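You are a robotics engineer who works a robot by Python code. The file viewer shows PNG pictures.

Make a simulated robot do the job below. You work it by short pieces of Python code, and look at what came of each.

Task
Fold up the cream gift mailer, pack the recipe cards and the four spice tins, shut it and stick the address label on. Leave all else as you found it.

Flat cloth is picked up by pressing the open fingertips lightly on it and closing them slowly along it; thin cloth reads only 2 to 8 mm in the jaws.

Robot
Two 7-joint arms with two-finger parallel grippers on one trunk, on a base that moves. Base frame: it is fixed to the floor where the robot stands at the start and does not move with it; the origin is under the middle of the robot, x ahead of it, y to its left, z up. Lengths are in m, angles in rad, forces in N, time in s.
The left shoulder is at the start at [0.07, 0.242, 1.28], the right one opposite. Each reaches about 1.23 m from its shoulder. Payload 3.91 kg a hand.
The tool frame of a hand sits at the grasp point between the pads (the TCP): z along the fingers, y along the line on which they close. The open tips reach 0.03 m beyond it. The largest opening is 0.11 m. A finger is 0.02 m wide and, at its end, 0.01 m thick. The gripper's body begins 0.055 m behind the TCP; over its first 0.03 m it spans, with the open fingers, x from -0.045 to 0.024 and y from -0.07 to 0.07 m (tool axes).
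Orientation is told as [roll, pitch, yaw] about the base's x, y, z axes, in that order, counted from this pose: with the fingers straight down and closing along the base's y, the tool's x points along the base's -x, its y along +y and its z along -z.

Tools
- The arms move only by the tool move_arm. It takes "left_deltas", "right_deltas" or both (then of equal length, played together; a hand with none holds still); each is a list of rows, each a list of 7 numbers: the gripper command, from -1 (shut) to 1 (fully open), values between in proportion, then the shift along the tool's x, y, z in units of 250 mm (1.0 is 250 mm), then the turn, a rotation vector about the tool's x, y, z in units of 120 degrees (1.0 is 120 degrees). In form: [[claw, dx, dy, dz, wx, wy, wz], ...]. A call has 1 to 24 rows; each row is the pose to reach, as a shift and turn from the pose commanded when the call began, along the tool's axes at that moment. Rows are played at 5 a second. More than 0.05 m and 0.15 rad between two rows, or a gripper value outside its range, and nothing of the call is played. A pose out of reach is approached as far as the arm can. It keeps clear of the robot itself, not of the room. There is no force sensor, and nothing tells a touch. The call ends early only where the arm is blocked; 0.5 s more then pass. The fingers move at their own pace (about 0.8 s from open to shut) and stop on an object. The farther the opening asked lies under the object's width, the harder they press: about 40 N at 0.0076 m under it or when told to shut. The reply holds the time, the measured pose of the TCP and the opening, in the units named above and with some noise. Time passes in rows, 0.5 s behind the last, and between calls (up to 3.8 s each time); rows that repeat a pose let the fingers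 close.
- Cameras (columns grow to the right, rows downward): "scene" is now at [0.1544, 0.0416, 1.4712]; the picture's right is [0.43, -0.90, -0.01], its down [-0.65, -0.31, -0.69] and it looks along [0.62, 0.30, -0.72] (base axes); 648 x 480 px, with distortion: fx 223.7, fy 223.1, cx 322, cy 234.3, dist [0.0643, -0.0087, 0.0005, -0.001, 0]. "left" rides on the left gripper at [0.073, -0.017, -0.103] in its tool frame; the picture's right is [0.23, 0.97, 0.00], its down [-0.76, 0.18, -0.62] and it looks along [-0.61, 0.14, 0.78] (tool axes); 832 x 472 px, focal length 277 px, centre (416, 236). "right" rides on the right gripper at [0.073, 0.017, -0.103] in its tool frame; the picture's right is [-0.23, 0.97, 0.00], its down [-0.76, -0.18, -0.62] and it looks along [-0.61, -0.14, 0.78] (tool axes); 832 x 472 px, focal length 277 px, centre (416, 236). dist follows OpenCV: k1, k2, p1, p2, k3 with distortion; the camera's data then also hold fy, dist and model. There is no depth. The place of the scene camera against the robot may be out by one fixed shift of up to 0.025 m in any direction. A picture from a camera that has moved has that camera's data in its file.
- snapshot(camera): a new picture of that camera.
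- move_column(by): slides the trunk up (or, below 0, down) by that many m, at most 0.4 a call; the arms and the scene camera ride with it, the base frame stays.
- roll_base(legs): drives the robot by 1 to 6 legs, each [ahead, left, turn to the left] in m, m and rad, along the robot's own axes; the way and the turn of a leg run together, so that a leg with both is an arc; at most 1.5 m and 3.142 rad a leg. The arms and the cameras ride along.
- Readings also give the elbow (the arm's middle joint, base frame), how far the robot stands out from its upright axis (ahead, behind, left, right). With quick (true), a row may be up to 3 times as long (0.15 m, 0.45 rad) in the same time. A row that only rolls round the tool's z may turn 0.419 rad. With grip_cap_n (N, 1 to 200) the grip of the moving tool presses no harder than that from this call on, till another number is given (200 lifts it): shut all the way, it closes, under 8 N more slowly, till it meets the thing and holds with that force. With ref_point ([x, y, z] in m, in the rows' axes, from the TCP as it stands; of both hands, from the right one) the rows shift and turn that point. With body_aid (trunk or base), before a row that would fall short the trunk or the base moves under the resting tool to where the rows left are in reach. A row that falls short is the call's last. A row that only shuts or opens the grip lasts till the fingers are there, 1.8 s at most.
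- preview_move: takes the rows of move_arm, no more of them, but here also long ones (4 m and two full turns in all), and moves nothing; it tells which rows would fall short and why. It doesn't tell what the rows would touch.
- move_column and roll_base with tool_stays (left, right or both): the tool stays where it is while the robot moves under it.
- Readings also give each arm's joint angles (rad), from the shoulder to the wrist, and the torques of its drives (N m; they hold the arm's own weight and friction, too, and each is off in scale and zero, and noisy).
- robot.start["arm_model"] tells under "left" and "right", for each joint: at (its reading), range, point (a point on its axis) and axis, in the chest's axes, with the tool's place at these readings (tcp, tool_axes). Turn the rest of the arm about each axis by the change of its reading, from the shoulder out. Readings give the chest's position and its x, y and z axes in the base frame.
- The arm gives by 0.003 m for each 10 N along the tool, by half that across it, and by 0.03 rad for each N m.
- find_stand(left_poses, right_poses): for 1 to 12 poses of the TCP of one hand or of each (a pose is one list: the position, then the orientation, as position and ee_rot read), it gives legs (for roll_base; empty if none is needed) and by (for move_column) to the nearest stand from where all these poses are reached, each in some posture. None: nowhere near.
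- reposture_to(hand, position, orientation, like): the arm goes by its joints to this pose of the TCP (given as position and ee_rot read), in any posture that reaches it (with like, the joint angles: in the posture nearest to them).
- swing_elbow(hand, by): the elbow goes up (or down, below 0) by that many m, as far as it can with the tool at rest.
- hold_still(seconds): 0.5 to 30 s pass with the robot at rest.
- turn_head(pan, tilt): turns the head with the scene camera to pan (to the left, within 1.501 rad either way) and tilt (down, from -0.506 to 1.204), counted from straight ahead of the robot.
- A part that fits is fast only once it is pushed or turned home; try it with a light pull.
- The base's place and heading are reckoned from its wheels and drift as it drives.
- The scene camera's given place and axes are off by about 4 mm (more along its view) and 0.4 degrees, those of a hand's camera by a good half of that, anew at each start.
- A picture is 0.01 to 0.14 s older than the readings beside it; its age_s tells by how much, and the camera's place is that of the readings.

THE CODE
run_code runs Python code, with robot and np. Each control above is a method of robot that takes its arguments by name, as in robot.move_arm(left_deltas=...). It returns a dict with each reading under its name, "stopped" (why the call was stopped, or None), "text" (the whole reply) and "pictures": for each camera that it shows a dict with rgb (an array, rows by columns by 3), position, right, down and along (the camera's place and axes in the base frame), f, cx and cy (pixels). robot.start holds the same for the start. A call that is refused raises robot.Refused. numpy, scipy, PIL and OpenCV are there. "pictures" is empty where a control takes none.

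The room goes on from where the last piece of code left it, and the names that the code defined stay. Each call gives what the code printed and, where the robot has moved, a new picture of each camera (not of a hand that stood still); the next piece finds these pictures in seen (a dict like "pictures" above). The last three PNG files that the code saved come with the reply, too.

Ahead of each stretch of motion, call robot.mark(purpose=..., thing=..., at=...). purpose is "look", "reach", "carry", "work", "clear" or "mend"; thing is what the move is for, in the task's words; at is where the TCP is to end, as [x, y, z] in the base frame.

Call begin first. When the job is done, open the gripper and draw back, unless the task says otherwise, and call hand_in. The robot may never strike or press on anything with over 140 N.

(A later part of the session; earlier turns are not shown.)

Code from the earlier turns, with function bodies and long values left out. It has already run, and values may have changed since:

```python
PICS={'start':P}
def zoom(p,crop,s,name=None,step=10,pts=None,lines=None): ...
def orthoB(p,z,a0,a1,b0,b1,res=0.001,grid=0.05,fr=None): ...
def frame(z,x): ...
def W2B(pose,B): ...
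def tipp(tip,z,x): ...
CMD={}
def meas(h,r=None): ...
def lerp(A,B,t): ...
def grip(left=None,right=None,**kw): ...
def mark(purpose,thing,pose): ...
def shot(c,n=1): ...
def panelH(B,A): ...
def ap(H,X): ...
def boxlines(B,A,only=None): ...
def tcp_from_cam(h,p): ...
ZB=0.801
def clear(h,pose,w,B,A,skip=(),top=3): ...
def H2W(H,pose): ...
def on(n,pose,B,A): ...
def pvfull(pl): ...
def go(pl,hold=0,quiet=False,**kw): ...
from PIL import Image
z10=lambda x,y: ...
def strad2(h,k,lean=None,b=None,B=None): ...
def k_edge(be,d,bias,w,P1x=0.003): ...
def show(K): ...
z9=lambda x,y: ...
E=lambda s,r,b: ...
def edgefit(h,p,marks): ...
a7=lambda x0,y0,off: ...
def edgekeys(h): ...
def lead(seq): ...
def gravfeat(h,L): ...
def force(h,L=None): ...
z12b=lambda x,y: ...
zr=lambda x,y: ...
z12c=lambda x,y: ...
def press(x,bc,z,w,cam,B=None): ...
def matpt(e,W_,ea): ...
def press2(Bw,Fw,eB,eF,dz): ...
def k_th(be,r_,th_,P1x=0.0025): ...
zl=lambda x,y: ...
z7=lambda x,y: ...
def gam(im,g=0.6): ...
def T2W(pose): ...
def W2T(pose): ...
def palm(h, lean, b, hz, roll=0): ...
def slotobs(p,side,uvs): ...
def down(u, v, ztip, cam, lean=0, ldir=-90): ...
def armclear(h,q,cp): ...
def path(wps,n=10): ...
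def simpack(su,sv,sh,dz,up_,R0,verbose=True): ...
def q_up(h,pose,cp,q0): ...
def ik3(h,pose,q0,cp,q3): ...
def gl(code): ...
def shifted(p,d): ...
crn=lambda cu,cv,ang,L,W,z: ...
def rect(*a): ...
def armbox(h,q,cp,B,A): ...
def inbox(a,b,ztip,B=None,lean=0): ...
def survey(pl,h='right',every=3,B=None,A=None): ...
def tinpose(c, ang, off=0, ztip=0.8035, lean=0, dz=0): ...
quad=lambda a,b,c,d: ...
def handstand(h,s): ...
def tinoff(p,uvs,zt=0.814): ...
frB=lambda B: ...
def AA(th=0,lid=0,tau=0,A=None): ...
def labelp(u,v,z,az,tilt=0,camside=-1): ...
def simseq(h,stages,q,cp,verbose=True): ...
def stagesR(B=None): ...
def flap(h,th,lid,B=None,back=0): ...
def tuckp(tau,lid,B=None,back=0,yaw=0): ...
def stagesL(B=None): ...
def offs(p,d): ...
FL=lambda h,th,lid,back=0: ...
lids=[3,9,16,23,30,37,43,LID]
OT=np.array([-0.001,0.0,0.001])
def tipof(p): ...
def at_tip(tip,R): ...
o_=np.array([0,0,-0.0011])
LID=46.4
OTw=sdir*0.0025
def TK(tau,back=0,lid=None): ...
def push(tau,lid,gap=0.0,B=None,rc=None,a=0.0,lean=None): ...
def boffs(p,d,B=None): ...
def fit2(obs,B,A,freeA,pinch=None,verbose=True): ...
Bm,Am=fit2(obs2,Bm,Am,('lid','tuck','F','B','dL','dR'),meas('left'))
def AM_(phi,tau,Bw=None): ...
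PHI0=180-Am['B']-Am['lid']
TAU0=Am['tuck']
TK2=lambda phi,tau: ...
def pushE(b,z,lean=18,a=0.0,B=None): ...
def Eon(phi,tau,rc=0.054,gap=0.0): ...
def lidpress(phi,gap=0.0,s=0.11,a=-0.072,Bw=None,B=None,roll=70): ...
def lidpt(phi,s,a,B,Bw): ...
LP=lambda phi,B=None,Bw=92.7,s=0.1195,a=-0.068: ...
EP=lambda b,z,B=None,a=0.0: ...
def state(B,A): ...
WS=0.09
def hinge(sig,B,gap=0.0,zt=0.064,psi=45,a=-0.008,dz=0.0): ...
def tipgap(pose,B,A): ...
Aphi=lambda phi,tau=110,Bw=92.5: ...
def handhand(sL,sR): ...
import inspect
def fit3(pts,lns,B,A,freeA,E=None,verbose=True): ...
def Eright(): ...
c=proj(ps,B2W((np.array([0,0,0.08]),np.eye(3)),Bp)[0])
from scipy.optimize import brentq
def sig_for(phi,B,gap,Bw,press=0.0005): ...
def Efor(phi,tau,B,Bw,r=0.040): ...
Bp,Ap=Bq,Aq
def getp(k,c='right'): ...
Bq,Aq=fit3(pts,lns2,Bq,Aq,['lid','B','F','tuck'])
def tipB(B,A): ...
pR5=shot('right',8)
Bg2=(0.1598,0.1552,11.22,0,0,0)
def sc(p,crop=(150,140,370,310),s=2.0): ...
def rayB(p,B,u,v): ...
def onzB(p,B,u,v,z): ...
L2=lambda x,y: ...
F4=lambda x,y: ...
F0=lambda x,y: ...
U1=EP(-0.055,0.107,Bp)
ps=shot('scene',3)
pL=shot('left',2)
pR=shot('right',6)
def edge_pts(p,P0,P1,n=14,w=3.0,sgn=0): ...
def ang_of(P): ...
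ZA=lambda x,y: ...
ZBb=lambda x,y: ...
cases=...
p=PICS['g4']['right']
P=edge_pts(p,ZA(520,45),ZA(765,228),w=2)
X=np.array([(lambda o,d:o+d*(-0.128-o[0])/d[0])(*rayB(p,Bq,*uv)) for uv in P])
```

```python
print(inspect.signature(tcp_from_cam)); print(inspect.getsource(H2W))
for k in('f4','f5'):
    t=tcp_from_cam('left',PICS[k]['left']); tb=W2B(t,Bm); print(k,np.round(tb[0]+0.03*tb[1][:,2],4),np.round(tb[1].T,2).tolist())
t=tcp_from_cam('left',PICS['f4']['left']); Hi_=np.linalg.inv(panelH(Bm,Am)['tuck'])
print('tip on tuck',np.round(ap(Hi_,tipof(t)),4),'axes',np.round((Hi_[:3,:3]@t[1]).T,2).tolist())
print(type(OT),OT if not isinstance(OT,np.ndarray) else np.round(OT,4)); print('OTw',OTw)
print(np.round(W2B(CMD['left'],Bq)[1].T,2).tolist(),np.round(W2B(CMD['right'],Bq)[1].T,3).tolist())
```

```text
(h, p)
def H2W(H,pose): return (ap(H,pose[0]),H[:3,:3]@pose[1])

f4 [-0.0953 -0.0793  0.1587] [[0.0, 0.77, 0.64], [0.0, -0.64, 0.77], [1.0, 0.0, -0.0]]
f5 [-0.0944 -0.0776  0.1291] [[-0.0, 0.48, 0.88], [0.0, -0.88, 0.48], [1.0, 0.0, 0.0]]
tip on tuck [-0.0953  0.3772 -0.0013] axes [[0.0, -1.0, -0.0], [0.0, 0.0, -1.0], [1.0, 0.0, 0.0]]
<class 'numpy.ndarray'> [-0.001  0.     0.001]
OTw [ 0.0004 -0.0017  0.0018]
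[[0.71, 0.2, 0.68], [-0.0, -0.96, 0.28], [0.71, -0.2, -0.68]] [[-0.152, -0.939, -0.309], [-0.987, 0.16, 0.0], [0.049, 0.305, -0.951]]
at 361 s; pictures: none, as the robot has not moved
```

```python
Bp_old=Bp; Bp=Bq; Ap=dict(Aq)
def tau_on_wall(phi,Bw,Fw=86.4):
    def f(tau):
        t=tipB(Bp,Aphi(phi,tau,Bw)); return t[1]-(-0.0812+0.0022-t[2]/np.tan(np.radians(Fw)))
    return brentq(lambda tau:W2B((ap(panelH(Bp,Aphi(phi,tau,Bw))['tuck'],np.array([0,0.395,0])),np.eye(3)),Bp)[0][1]-(-0.0812+0.0022-tipB(Bp,Aphi(phi,tau,Bw))[2]/np.tan(np.radians(Fw))),70,125)
for phi in(3.6,10,16,22,26,28,31):
    tau=tau_on_wall(phi,88.8); print(phi,round(tau,1),'E',np.round(Efor(phi,tau,Bp,88.8,0.008),4),'tip',tipB(Bp,Aphi(phi,tau,88.8)))
H3=hinge(45,Bp_old,0.005)
N1=EP(-0.070,0.104,Bp,a=0.0); N2=EP(-0.084,0.097,Bp,a=0.0); N3=EP(-0.083,0.0825,Bp,a=0.0); N4=EP(-0.0735,0.0825,Bp,a=0.0)
ls=[hinge(s,Bp_old,0.005) for s in(21,29,37,43,45)]
pl={'left':[(*x[:2],WS) for x in ls],'right':[(*x[:2],0.0) for x in(N1,N2,lerp(N2,N3,0.7),N3,lerp(N3,N4,0.4))]}
A_=Aphi(3.6,91.5,88.8)
for l_,r_ in zip(pl['left'],pl['right']): print(clear('right',r_[:2],0,Bp,A_,top=3),clear('left',l_[:2],WS,Bp,A_,top=2),handhand(l_,r_))
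print(pvfull(pl))
# where is the notch as the right camera sees it
p=PICS['g6']['right']
for uv in((376,145),(415,129)): print(np.round(onzB(p,Bp,*uv,0.080),4))
print('fingertip by camera',np.round(W2B((tipof(tcp_from_cam('right',p)),np.eye(3)),Bp)[0],4),'by readings',np.round(W2B((tipof(meas('right')),np.eye(3)),Bp)[0],4))
zoom(dict(rgb=gam(p['rgb'],0.6)),(330,80,500,200),7,'/tmp/a.png')
```

```text
3.6 90.7 E [-0.005  -0.0781  0.0822] tip [ 0.    -0.08   0.016]
10 94.6 E [-0.005  -0.0764  0.1   ] tip [ 0.     -0.0811  0.0339]
16 96.8 E [-0.005  -0.0731  0.1164] tip [-0.     -0.0822  0.0508]
22 97.7 E [-0.005  -0.0684  0.1325] tip [ 0.     -0.0833  0.0679]
26 97.5 E [-0.005  -0.0644  0.1429] tip [ 0.     -0.084   0.0797]
28 97.1 E [-0.005  -0.0621  0.148 ] tip [ 0.     -0.0844  0.0857]
31 96.1 E [-0.005  -0.0585  0.1556] tip [ 0.     -0.085   0.0949]
[(9, 'lid', 'tip+'), (11, 'tuck', 'tip+'), (17, 'F', 'tip+')] [(3, 'B', 'tip-'), (9, 'lid', 'tip+')] 0.06
[(7, 'lid', 'tip+'), (9, 'tuck', 'tip+'), (14, 'F', 'tip+')] [(3, 'B', 'tip-'), (12, 'lid', 'tip-')] 0.081
[(2, 'lid', 'tip+'), (3, 'tuck', 'tip+'), (4, 'F', 'tip+')] [(2, 'B', 'tip-'), (13, 'lid', 'tip-')] 0.093
[(0, 'F', 'tip+'), (3, 'lid', 'tip+'), (3, 'tuck', 'tip+')] [(2, 'B', 'tip-'), (14, 'lid', 'tip-')] 0.1
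[(-1, 'F', 'tip+'), (0, 'lid', 'tip+'), (0, 'tuck', 'tip+')] [(2, 'B', 'tip-'), (14, 'lid', 'tip-')] 0.098
every row is in reach
[ 0.0122 -0.0862  0.08  ]
[-0.011  -0.0866  0.08  ]
fingertip by camera [-0.0016 -0.0659  0.1033] by readings [ 0.0006 -0.0634  0.1038]
at 361 s; pictures: scene, a.png
```

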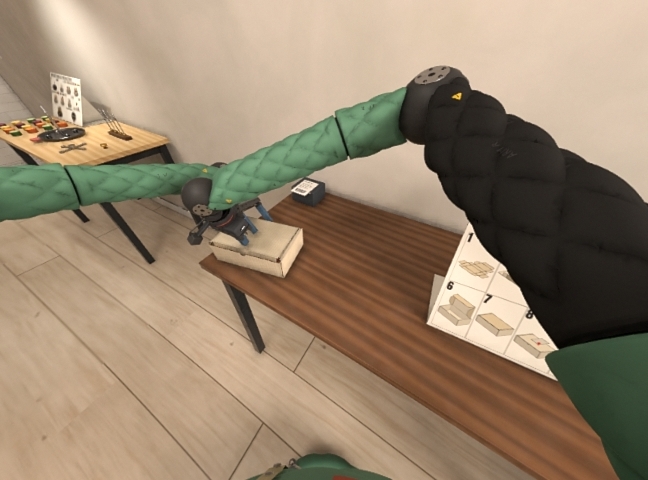

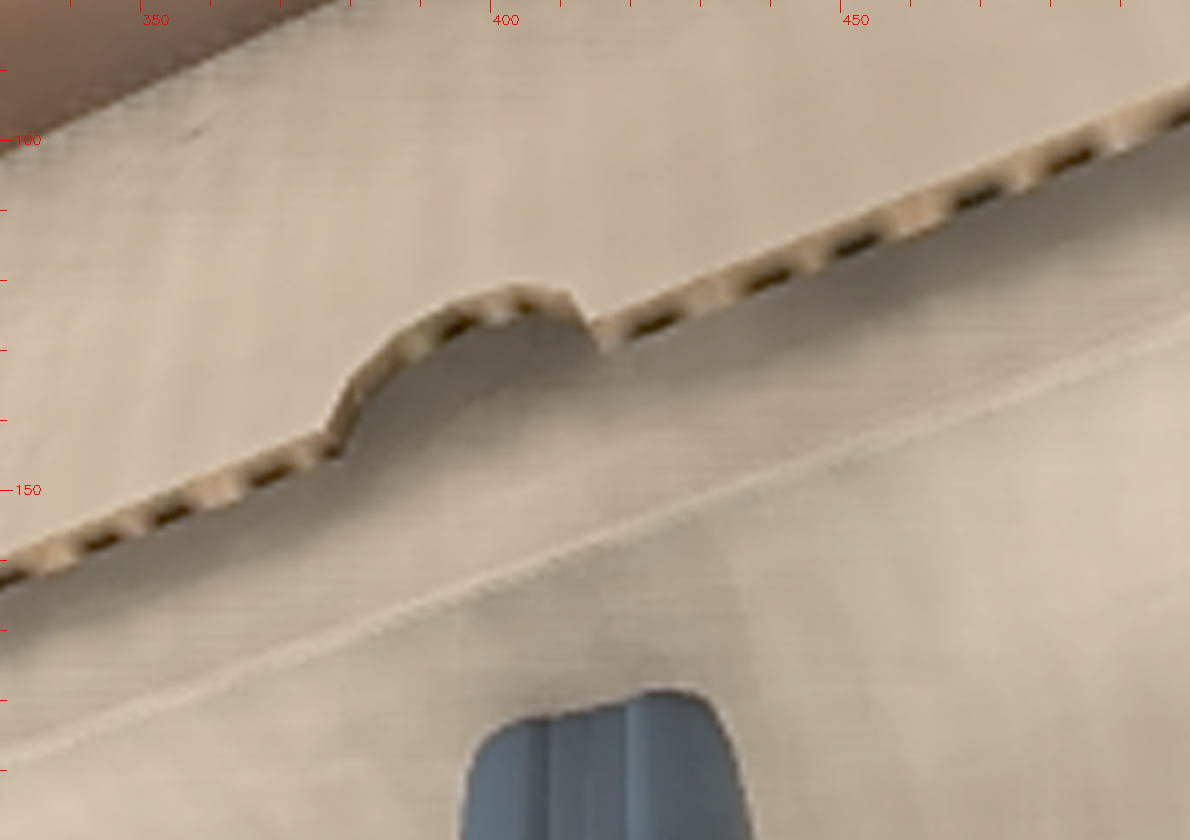

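```python
PE=lambda b,z,a=0.0015,lean=18:pushE(b,z,lean,a,Bp)
N1=lerp(EP(-0.070,0.105,Bp,a=0.001),PE(-0.070,0.105),0.45); N2=PE(-0.085,0.098); N3=PE(-0.083,0.0835); N4=PE(-0.0725,0.0830)
ls=[hinge(s,Bp_old,0.005) for s in(21,28,35,41,44.5,45)]
pl={'left':[(*x[:2],WS) for x in ls],'right':[(*x[:2],0.0) for x in(N1,N2,lerp(N2,N3,0.7),N3,lerp(N3,N4,0.55),N4)]}
mark('mend','mailer lid',N4)
r=go(pl)
print(force('left'),force('right')); print('E',np.round(W2B((Eright(),np.eye(3)),Bp)[0],4))
ps=shot('scene',3); pL=shot('left',2); pR=shot('right',4); PICS['g7']=dict(scene=ps,left=pL,right=pR)
zoom(dict(rgb=gam(pR['rgb'],0.6)),(330,120,500,240),7,'/tmp/a.png')
zoom(pL,(200,0,700,330),2.2,'/tmp/c.png',lines=boxlines(Bp,Ap,['lid','B']))
```

```text
left tcp(table) [0.1215 0.2221 0.9167] err mm [-2.4  1.2  1.1] deg [ 0.3  0.  -0. ] grip 0.0901 q [ 1.54  0.66 -1.89  1.27 -0.54  1.67 -1.09] tau [51.13, 4.15, 21.05, 4.86, 1.56, 1.31, -0.35] elbow [-0.02 -0.19  1.18]
right tcp(table) [0.1773 0.062  0.9087] err mm [-0.4 -3.2 -1.2] deg [-0.3 -0.1  0.1] grip 0.0 q [ 1.74 -0.02 -1.95  1.75 -1.76  1.32 -1.  ] tau [48.39, 9.0, 15.89, -5.52, -1.46, 0.67, -0.06] elbow [0.58 0.25 1.29]
clock 362.7 chest z 1.2117
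[-3.8  9.4  2.4] [ 0.4 -7.9  0.5]
E [ 0.0005 -0.0757  0.0817]
at 363 s; pictures: scene, right, left, a.png, c.png
```

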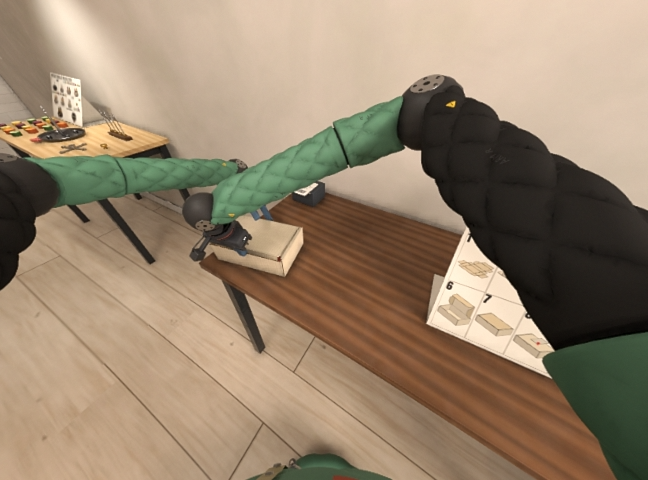

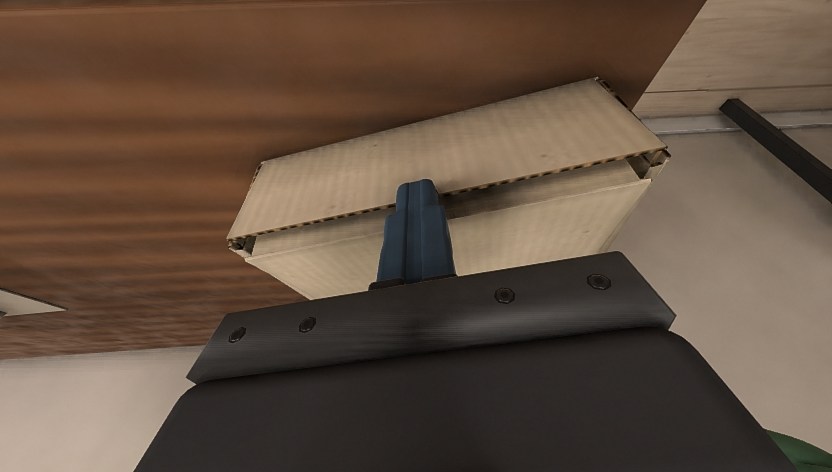

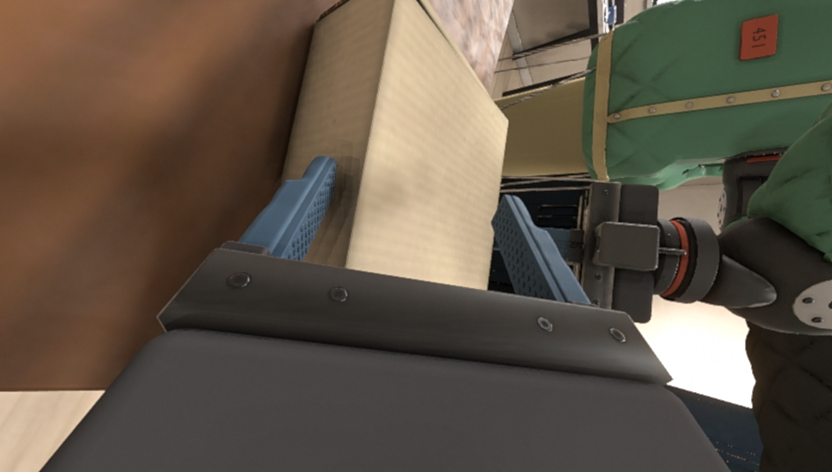

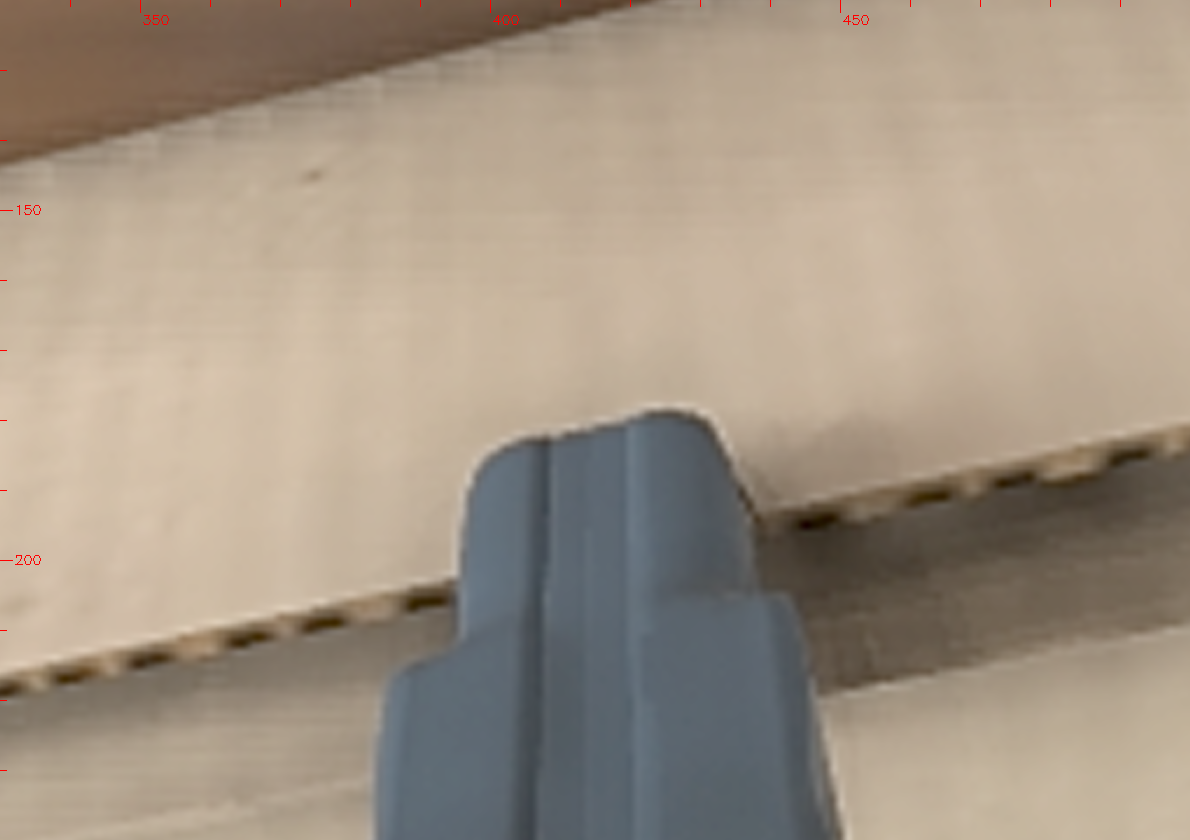

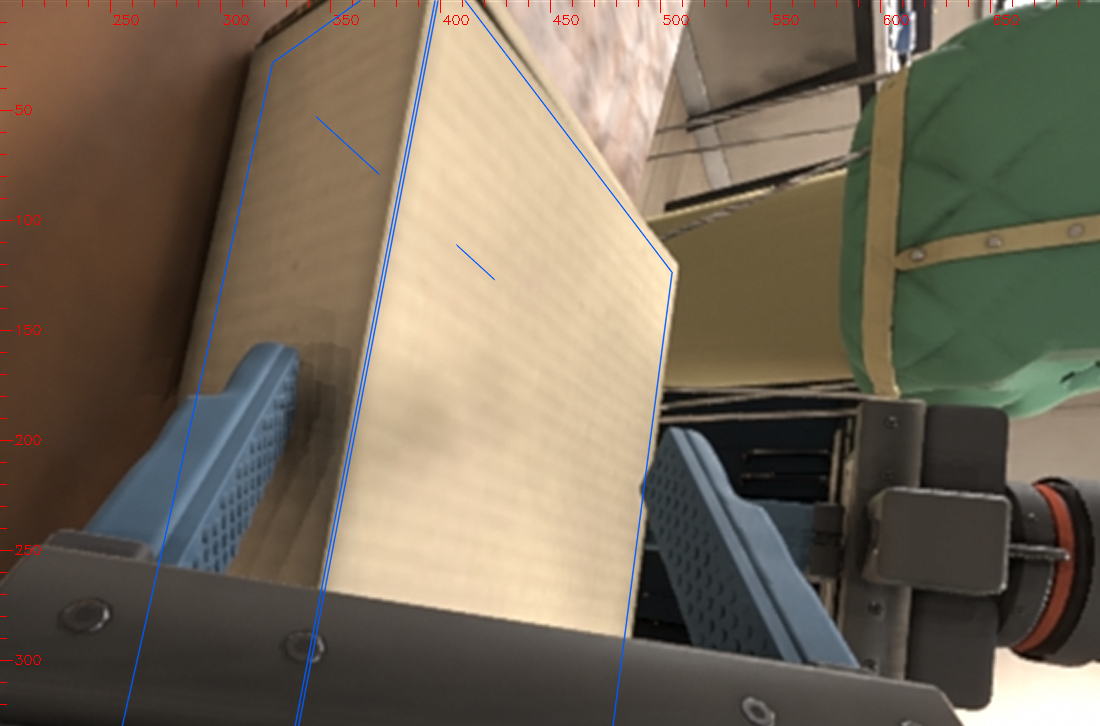

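```python
pts=[(pR,'F',[0.1247,-0.0812,0],262,161.5,1.5),(pR,'F',[-0.1247,-0.0812,0],595,78.5,2),(pR,'F',[0.1247,-0.1614,0],227,239,1.5),(pR,'F',[-0.1247,-0.1614,0],666,147,2),
     (pR,'lid',[-0.1178,0.3208,0],652,180,2),(pR,'lid',[0.1178,0.3208,0],245,259,2),
     (pL,'lid',[0.1178,0.3208,0],200+678/2.2,266/2.2,1.5),(pL,'B',[0.1247,0.0812,0],200+254/2.2,48/2.2,2)]
lns=[(pL,'B',[-0.05,0.1614,-0.001],[0.1,0.1614,-0.001],[(200+320/2.2,585/2.2),(200+430/2.2,5/2.2)],2)]
Bq,Aq=fit3(pts,lns,Bp,Ap,['lid','B','F'])
print('phi',180-Aq['B']-Aq['lid'],'C in old frame',np.round(W2B((ap(panelH(Bq,Aq)['lid'],np.array([0,0.3208,0])),np.eye(3)),Bp)[0],4))
zoom(pR,(200,40,720,320),2.4,'/tmp/a.png',lines=boxlines(Bq,Aq,['lid','F']))
```

```text
B [ 0.1577  0.1582 11.7668] {'lid': 84.8, 'B': 91.4, 'F': 85.8} res [ 0.2 -0.7 -0.4  0.1 -1.3  0.6  0.7  1.3  2.5 -0.8 -3.3 -0.3 -1.8 -0.4 -0.9  0.4  2.1  2.4]
phi 3.798616492957791 C in old frame [ 0.0008 -0.0746  0.0907]
at 363 s; pictures: a.png
```

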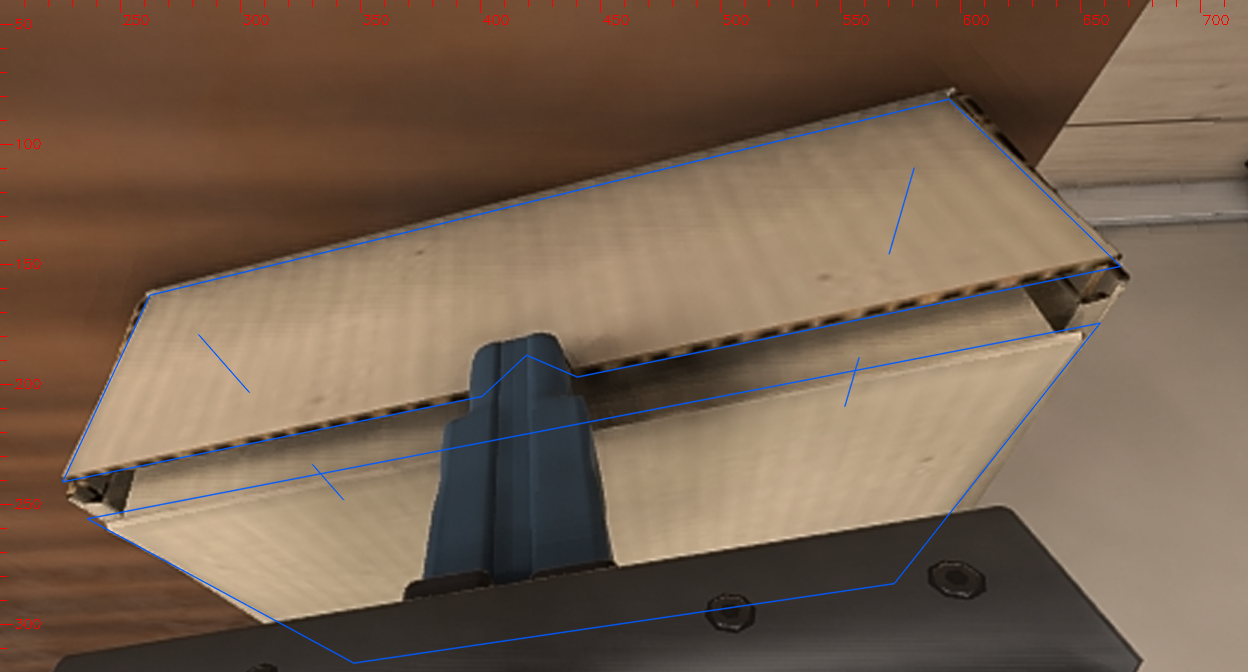

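```python
t=tcp_from_cam('right',pR); Ec=W2B((tipof(t)-0.0085*t[1][:,0],np.eye(3)),Bp)[0]; print('E cam',np.round(Ec,4))
def onaB(p,B,u,v,a):
    o,d=rayB(p,B,u,v); return o+d*(a-o[0])/d[0]
A_=lambda x,y:(200+x/2.4,40+y/2.4)
for nm,uv,z in(('lid L',A_(1082,334),0.0905),('lid R',A_(107,525),0.0905),('tuck top L',A_(1056,333),0.089),('tuck top R',A_(124,516),0.089),('F top L',A_(1118,256),0.08),('F top R',A_(65,477),0.08),('F bot L',A_(948,90),0.0),('F bot R',A_(147,291),0.0)):
    print(nm,np.round(onzB(pR,Bp,*uv,z),4))
zoom(dict(rgb=gam(pR['rgb'],0.7)),(570,90,720,210),7,'/tmp/a.png')
zoom(dict(rgb=gam(ps['rgb'],0.8)),(190,200,310,290),9,'/tmp/b.png')
```

```text
E cam [ 0.0018 -0.0793  0.0812]
lid L [-0.1144 -0.0756  0.0905]
lid R [ 0.1158 -0.0717  0.0905]
tuck top L [-0.1102 -0.0756  0.089 ]
tuck top R [ 0.1109 -0.0721  0.089 ]
F top L [-0.122  -0.0852  0.08  ]
F top R [ 0.1235 -0.0813  0.08  ]
F bot L [-0.1242 -0.0778  0.    ]
F bot R [ 0.1268 -0.0743  0.    ]
at 363 s; pictures: a.png, b.png
```

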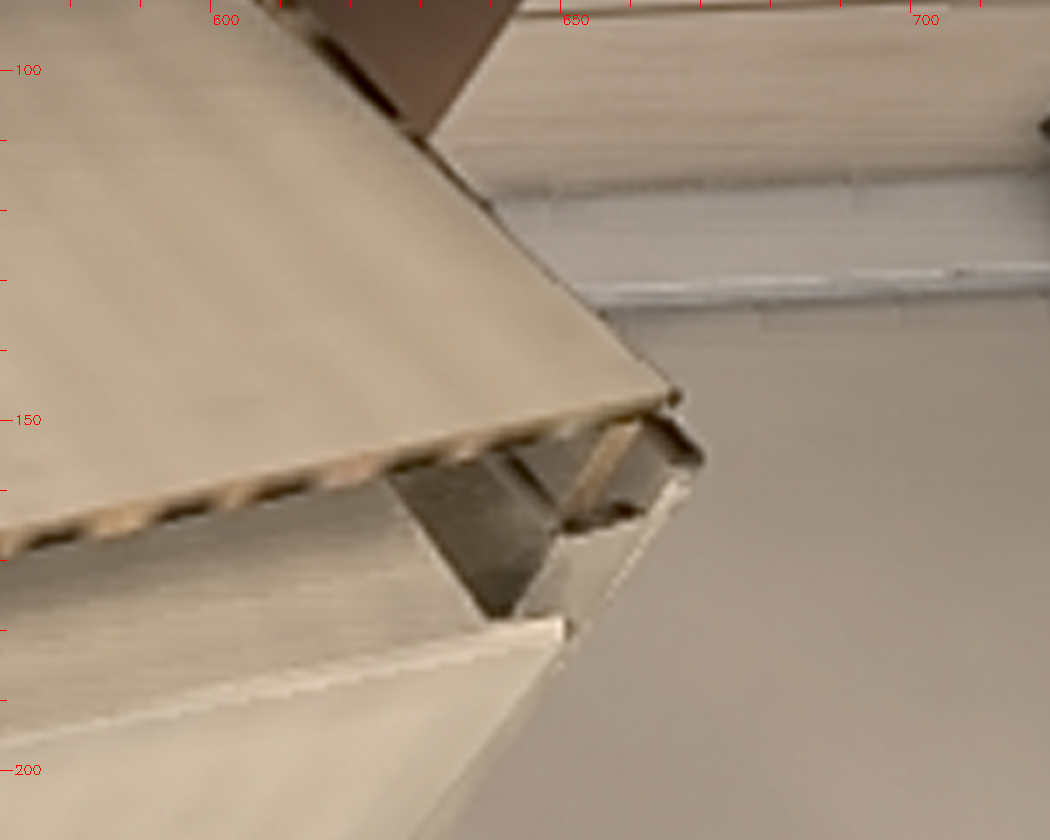

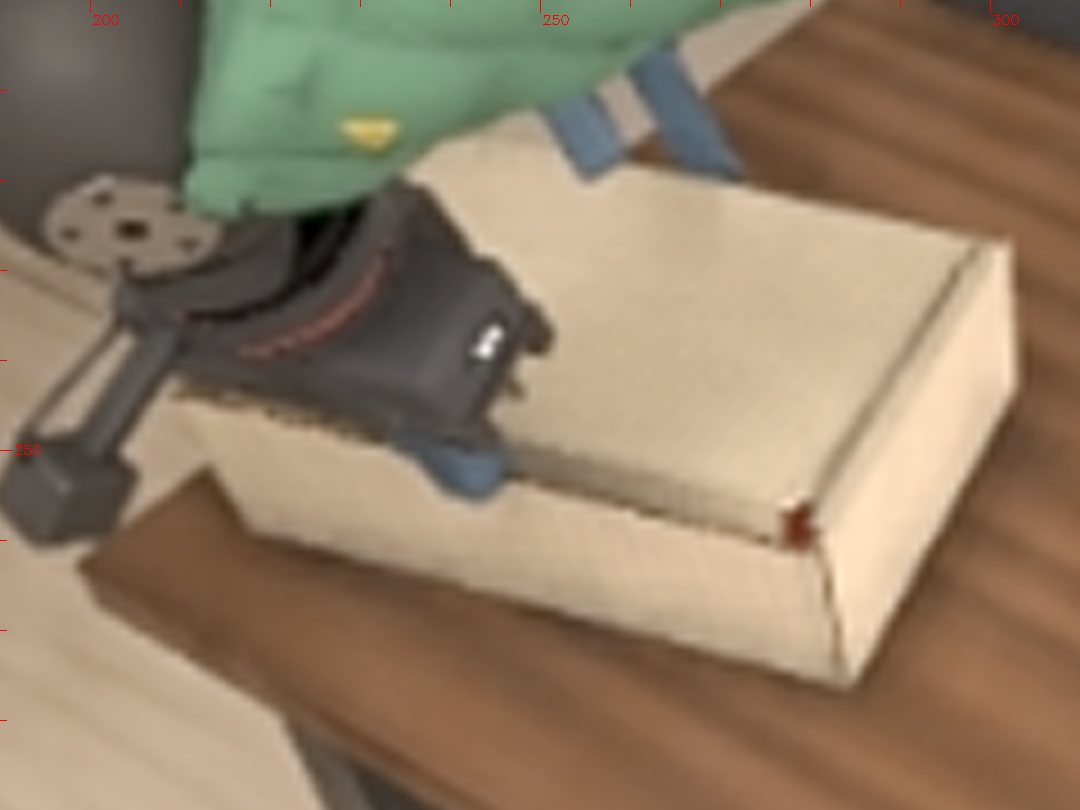

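```python
N5=PE(-0.0705,0.0838,lean=12); N6=PE(-0.0680,0.0842,lean=7); N7=PE(-0.0672,0.091,lean=7); N8=PE(-0.0662,0.100,lean=7)
pl={'right':[(*x[:2],0.0) for x in(N5,N6,N7,N8)]}
print(handhand((*CMD['left'],WS),pl['right'][-1]))
mark('mend','mailer lid',N8)
r=go(pl)
print(force('left'),force('right')); print('E',np.round(W2B((Eright(),np.eye(3)),Bp)[0],4))
ps=shot('scene',3); pL=shot('left',2); pR=shot('right',4); PICS['g8']=dict(scene=ps,left=pL,right=pR)
zoom(pR,(200,40,720,320),2.4,'/tmp/a.png',lines=boxlines(Bq,Aphi(9.5,94,91.4),['lid','F']))
zoom(pL,(200,0,700,330),2.2,'/tmp/c.png',lines=boxlines(Bq,Aphi(9.5,94,91.4),['lid','B']))
```

```text
0.082
left tcp(table) [0.1224 0.2219 0.917 ] err mm [-1.4  0.9  1.4] deg [0.5 0.1 0. ] grip 0.0902 q [ 1.54  0.67 -1.89  1.28 -0.54  1.66 -1.09] tau [50.88, 1.72, 21.96, 4.37, 1.6, 1.36, -0.31] elbow [-0.02 -0.19  1.18]
right tcp(table) [0.1765 0.0757 0.9278] err mm [ 1.1 -0.8 -1.9] deg [-0.2  0.   0. ] grip 0.0 q [ 1.7   0.04 -1.87  1.7  -1.6   1.31 -1.15] tau [50.3, 3.69, 17.31, -2.49, -0.86, 0.5, -0.24] elbow [0.61 0.27 1.27]
clock 363.8 chest z 1.2127
[-4.3  6.3  2.4] [-1.  -2.4 -0.7]
E [ 0.0024 -0.0673  0.098 ]
at 364 s; pictures: scene, right, a.png, c.png
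```

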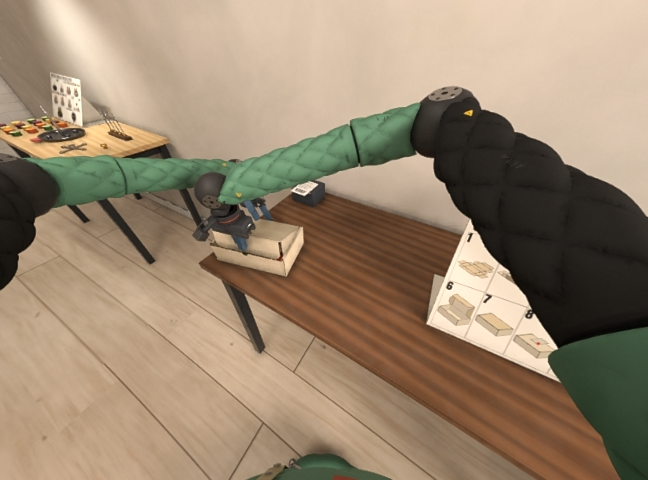

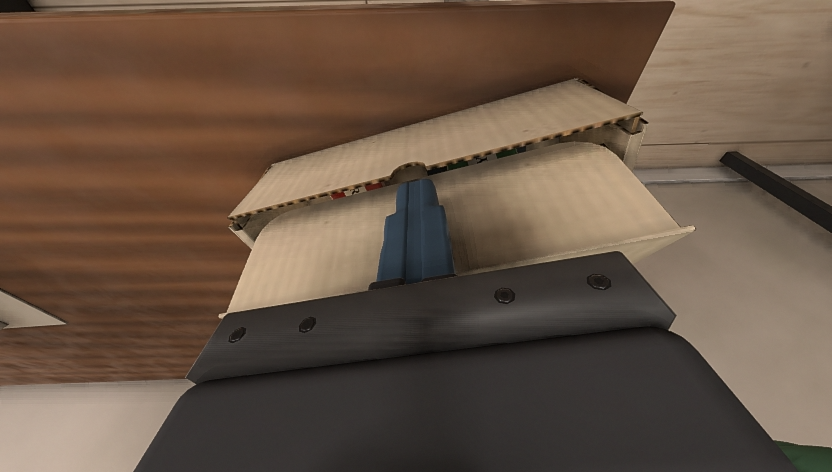

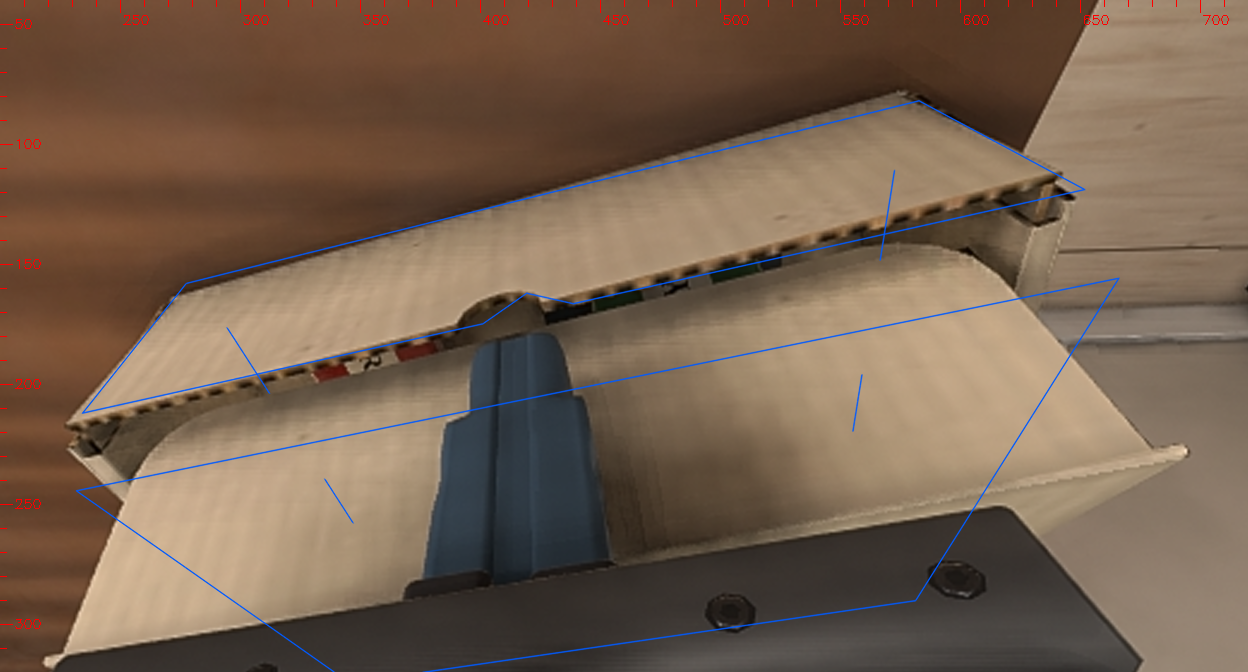

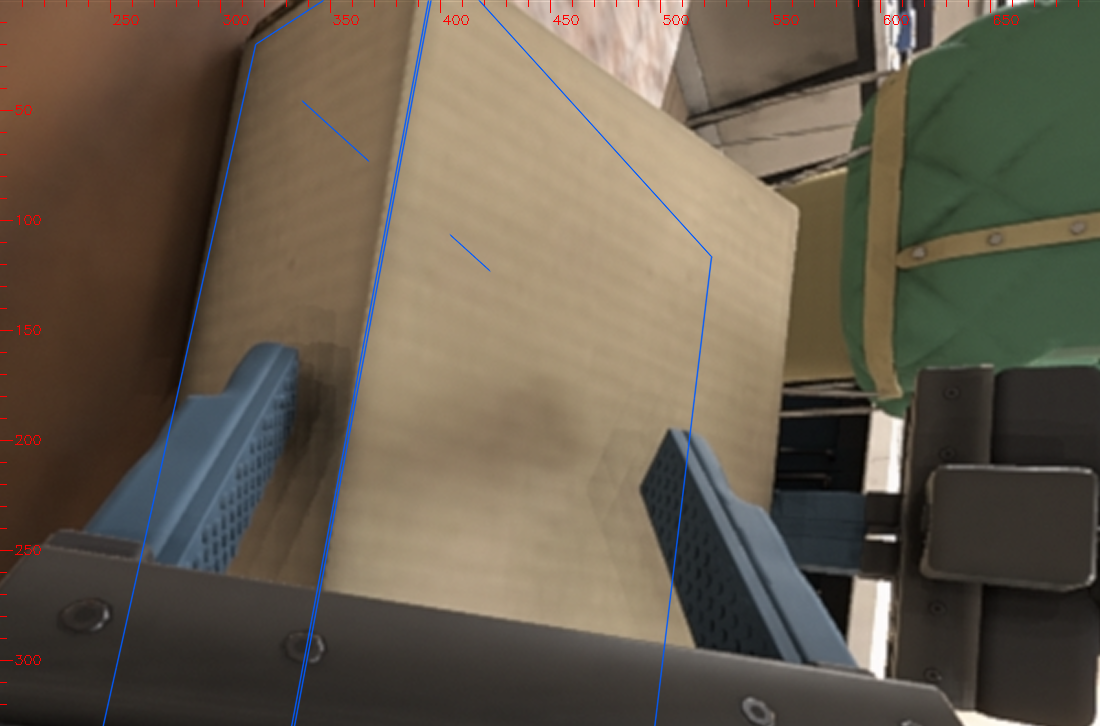

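```python
pR=shot('right',10); PICS['g8']['right']=pR
A_=lambda x,y:(200+x/2.4,40+y/2.4)
pts=[(pR,'F',[0.1247,-0.0812,0],*A_(172,297),1.5),(pR,'F',[-0.1247,-0.0812,0],*A_(903,93),2),(pR,'F',[0.1247,-0.1614,0],*A_(68,427),1.5),(pR,'F',[-0.1247,-0.1614,0],*A_(1060,177),2),
     (pR,'lid',[-0.1178,0.3208,0],*A_(1187,452),3),(pR,'lid',[0.1178,0.3208,0],*A_(47,662),3),
     (pL,'lid',[0.1178,0.3208,0],200+798/2.2,207/2.2,1.5),(pL,'B',[0.1247,0.0812,0],200+250/2.2,42/2.2,2)]
lns=[(pL,'B',[-0.05,0.1614,-0.001],[0.1,0.1614,-0.001],[(200+320/2.2,585/2.2),(200+422/2.2,5/2.2)],2),
     (pR,'tuck',[-0.09,0.395,0],[0.09,0.395,0],[A_(250,402),A_(860,246)],1.5)]
Bq,Aq=fit3(pts,lns,Bq,Aphi(22,112,91.4),['lid','B','F','tuck'])
state(Bq,Aq)
zoom(dict(rgb=gam(pR['rgb'],0.5)),(310,125,550,225),5.5,'/tmp/a.png')
ims=[gam(orthoB(pR,ZB+z,-0.13,0.13,-0.09,0.0,res=0.0002,grid=0.01,fr=frB(Bq)),0.5) for z in(0.0148,0.024)]
Image.fromarray(np.vstack(ims)).save('/tmp/b.png')
ims=[gam(orthoB(PICS['g2']['right'],ZB+z,-0.13,0.13,-0.06,0.03,res=0.0002,grid=0.01,fr=frB(Bg2)),0.5) for z in(0.0148,0.024)]
Image.fromarray(np.vstack(ims)).save('/tmp/c.png')
```

```text
B [ 0.1616  0.1582 13.252 ] {'lid': 65.9, 'B': 91.2, 'F': 87.0, 'tuck': 109.2} res [ 1.1 -2.5 -1.2 -1.2  0.4 -0.9 -0.1  0.3  2.1 -1.8 -2.4 -1.1  0.5 -1.3 -1.3 -1.9  1.3  2.3 -1.2  1. ]
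phi 22.9 tau 109.2 E on tuck [-0.0041  0.3651 -0.0016] E in box [-0.0041 -0.0717  0.098 ] tuck tip [-0.     -0.0721  0.0681]
left tip corners on lid [[-0.0095, 0.1851, -0.0015], [-0.01, 0.2018, -0.0081], [0.0028, 0.181, -0.0125], [0.0023, 0.1978, -0.0191]]
at 364 s; pictures: a.png, b.png, c.png
```

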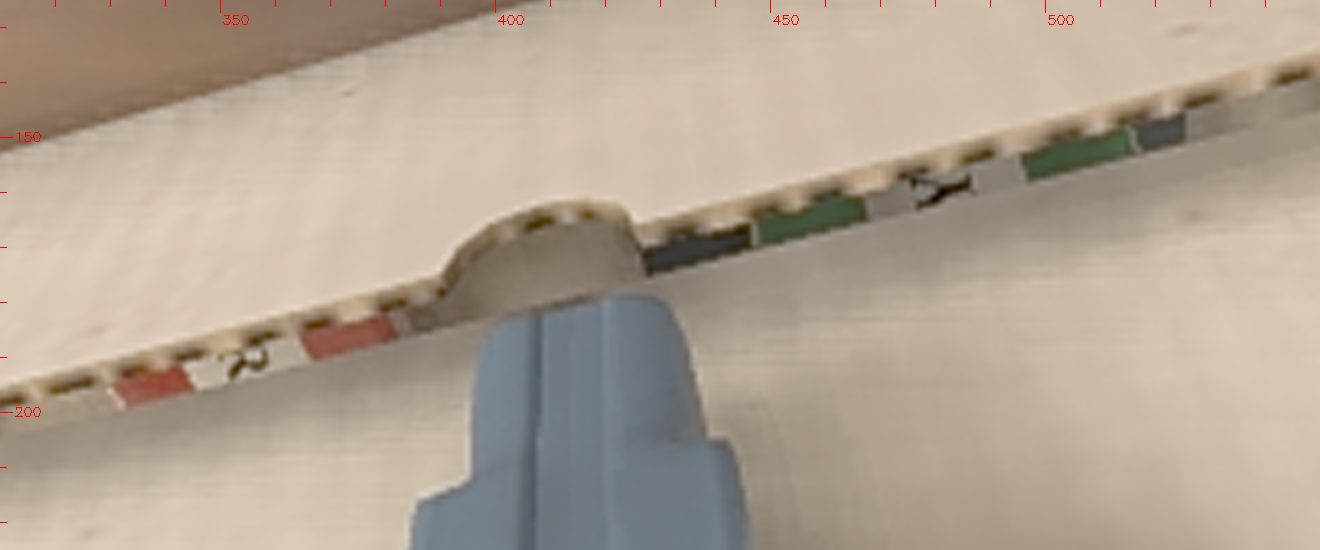

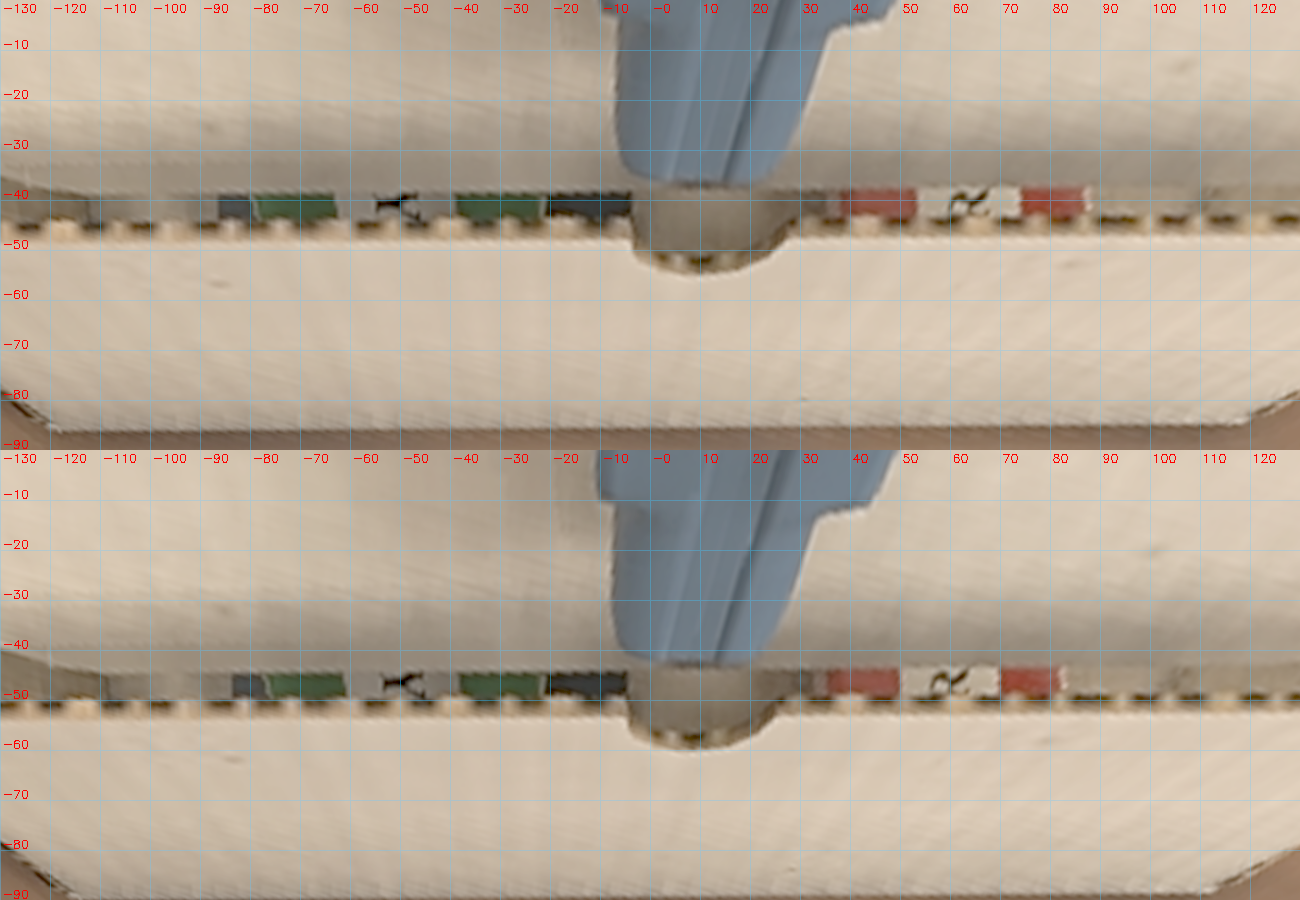

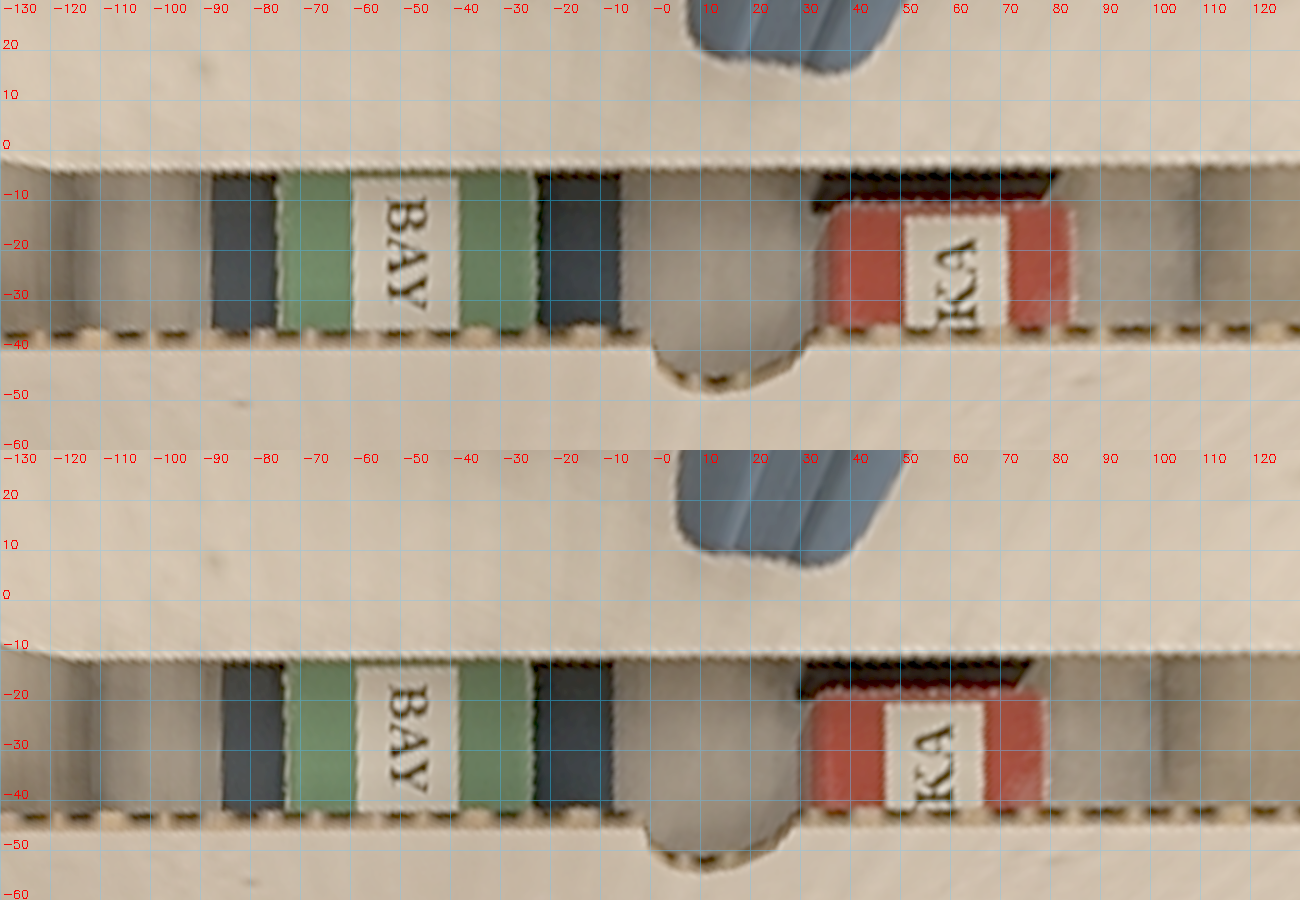

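```python
Bp=Bq; Ap=dict(Aq)
PE=lambda b,z,a=-0.004,lean=18,B=None:pushE(b,z,lean,a,B or Bp)
print(np.round(W2B((tipof(CMD['right'])-0.0085*CMD['right'][1][:,0],np.eye(3)),Bp)[0],4))
# left: same stop position as now, in the new box frame
tL=W2B(CMD['left'],Bp); t0_=W2B(hinge(45,Bp,0.0),Bp); print('left offset',np.round(tL[0]-t0_[0],4))
WR=PE(-0.160,0.165,a=-0.025,lean=20)
rs=[PE(-0.069,0.108,lean=8),PE(-0.065,0.120,lean=10),PE(-0.063,0.130,lean=12),PE(-0.074,0.139,lean=14),PE(-0.094,0.148,a=-0.008,lean=16),PE(-0.120,0.157,a=-0.014,lean=18),PE(-0.147,0.163,a=-0.021,lean=19.5),WR]
g0_=float((tL[0]-t0_[0])[1]); aL=-0.008+float((tL[0]-t0_[0])[0])
ls=[CMD['left']]*4+[hinge(s,Bp,g0_+dg,a=aL) for s,dg in((47,0.0),(51,0.001),(56,0.003),(60,0.005))]
pl={'left':[(*x[:2],WS) for x in ls],'right':[(*x[:2],0.0) for x in rs]}
print([round(brentq(lambda ph:tipgap(x,Bp,Aphi(ph,60,91))[2],10,80),1) for x in ls])
print(clear('right',WR,0,Bp,Aphi(45,58,91)),clear('right',WR,0,Bp,Aphi(36,58,91)),clear('left',ls[-1],WS,Bp,Aphi(45,58,91)))
print(pvfull(pl))
```

```text
[-0.0049 -0.0706  0.1   ]
left offset [0.0001 0.0032 0.    ]
[37.0, 37.0, 37.0, 37.0, 39.6, 44.7, 52.0, 58.2]
[(49, 'tuck', 'tip-'), (112, 'F', 'tip+'), (127, 'lid', 'tip-')] [(41, 'tuck', 'tip+'), (108, 'lid', 'tip+'), (112, 'F', 'tip+')] [(6, 'B', 'tip-'), (15, 'lid', 'tip+'), (44, 'oL', 'block')]
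every row is in reach
at 364 s; pictures: scene
```

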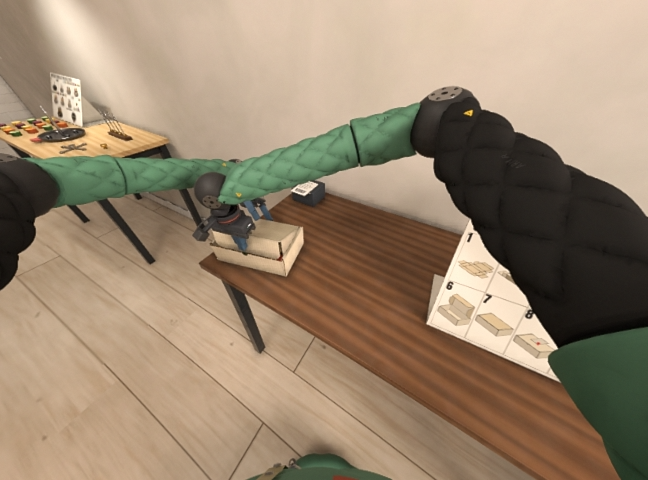

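```python
ls=[CMD['left']]*4+[hinge(s,Bp,g0_+dg,a=aL) for s,dg in((46,0.0),(48.5,0.0),(51.5,0.001),(53,0.002))]
pl['left']=[(*x[:2],WS) for x in ls]
mark('mend','mailer lid',WR)
r=go(pl)
print(force('left'),force('right'))
ps=shot('scene',3); pL=shot('left',2); pR=shot('right',4); PICS['h0']=dict(scene=ps,left=pL,right=pR)
Ag=Aphi(42,60,91)
zoom(ps,(int(c[0])-110,int(c[1])-100,int(c[0])+110,int(c[1])+70),4.5,'/tmp/a.png',lines=boxlines(Bp,Ag,['lid','tuck']))
zoom(pL,(200,0,780,330),2.0,'/tmp/b.png',lines=boxlines(Bp,Ag,['lid','B']))
zoom(dict(pR,rgb=gam(pR['rgb'],0.7)),(200,40,720,340),2.4,'/tmp/c.png')
```

```text
left tcp(table) [0.12   0.2301 0.9169] err mm [-1.7  0.2  0. ] deg [-0.2  0.2  0.2] grip 0.0896 q [ 1.52  0.63 -1.9   1.2  -0.47  1.75 -0.98] tau [54.56, 1.21, 23.08, 1.16, 1.45, 0.54, -0.39] elbow [-0.01 -0.17  1.18]
right tcp(table) [ 0.178  -0.0222  0.9904] err mm [-0.2 -1.2 -0.9] deg [0.3 0.2 0.3] grip 0.0 q [ 1.84 -0.1  -1.86  1.83 -1.68  1.41 -0.92] tau [42.95, 6.93, 19.03, -3.63, -0.35, -0.02, -0.42] elbow [0.55 0.22 1.35]
clock 365.8 chest z 1.2127
[-0.8 -0.8  2.1] [ 0.4 -0.3 -1.7]
at 366 s; pictures: scene, right, left, a.png, b.png, c.png
```

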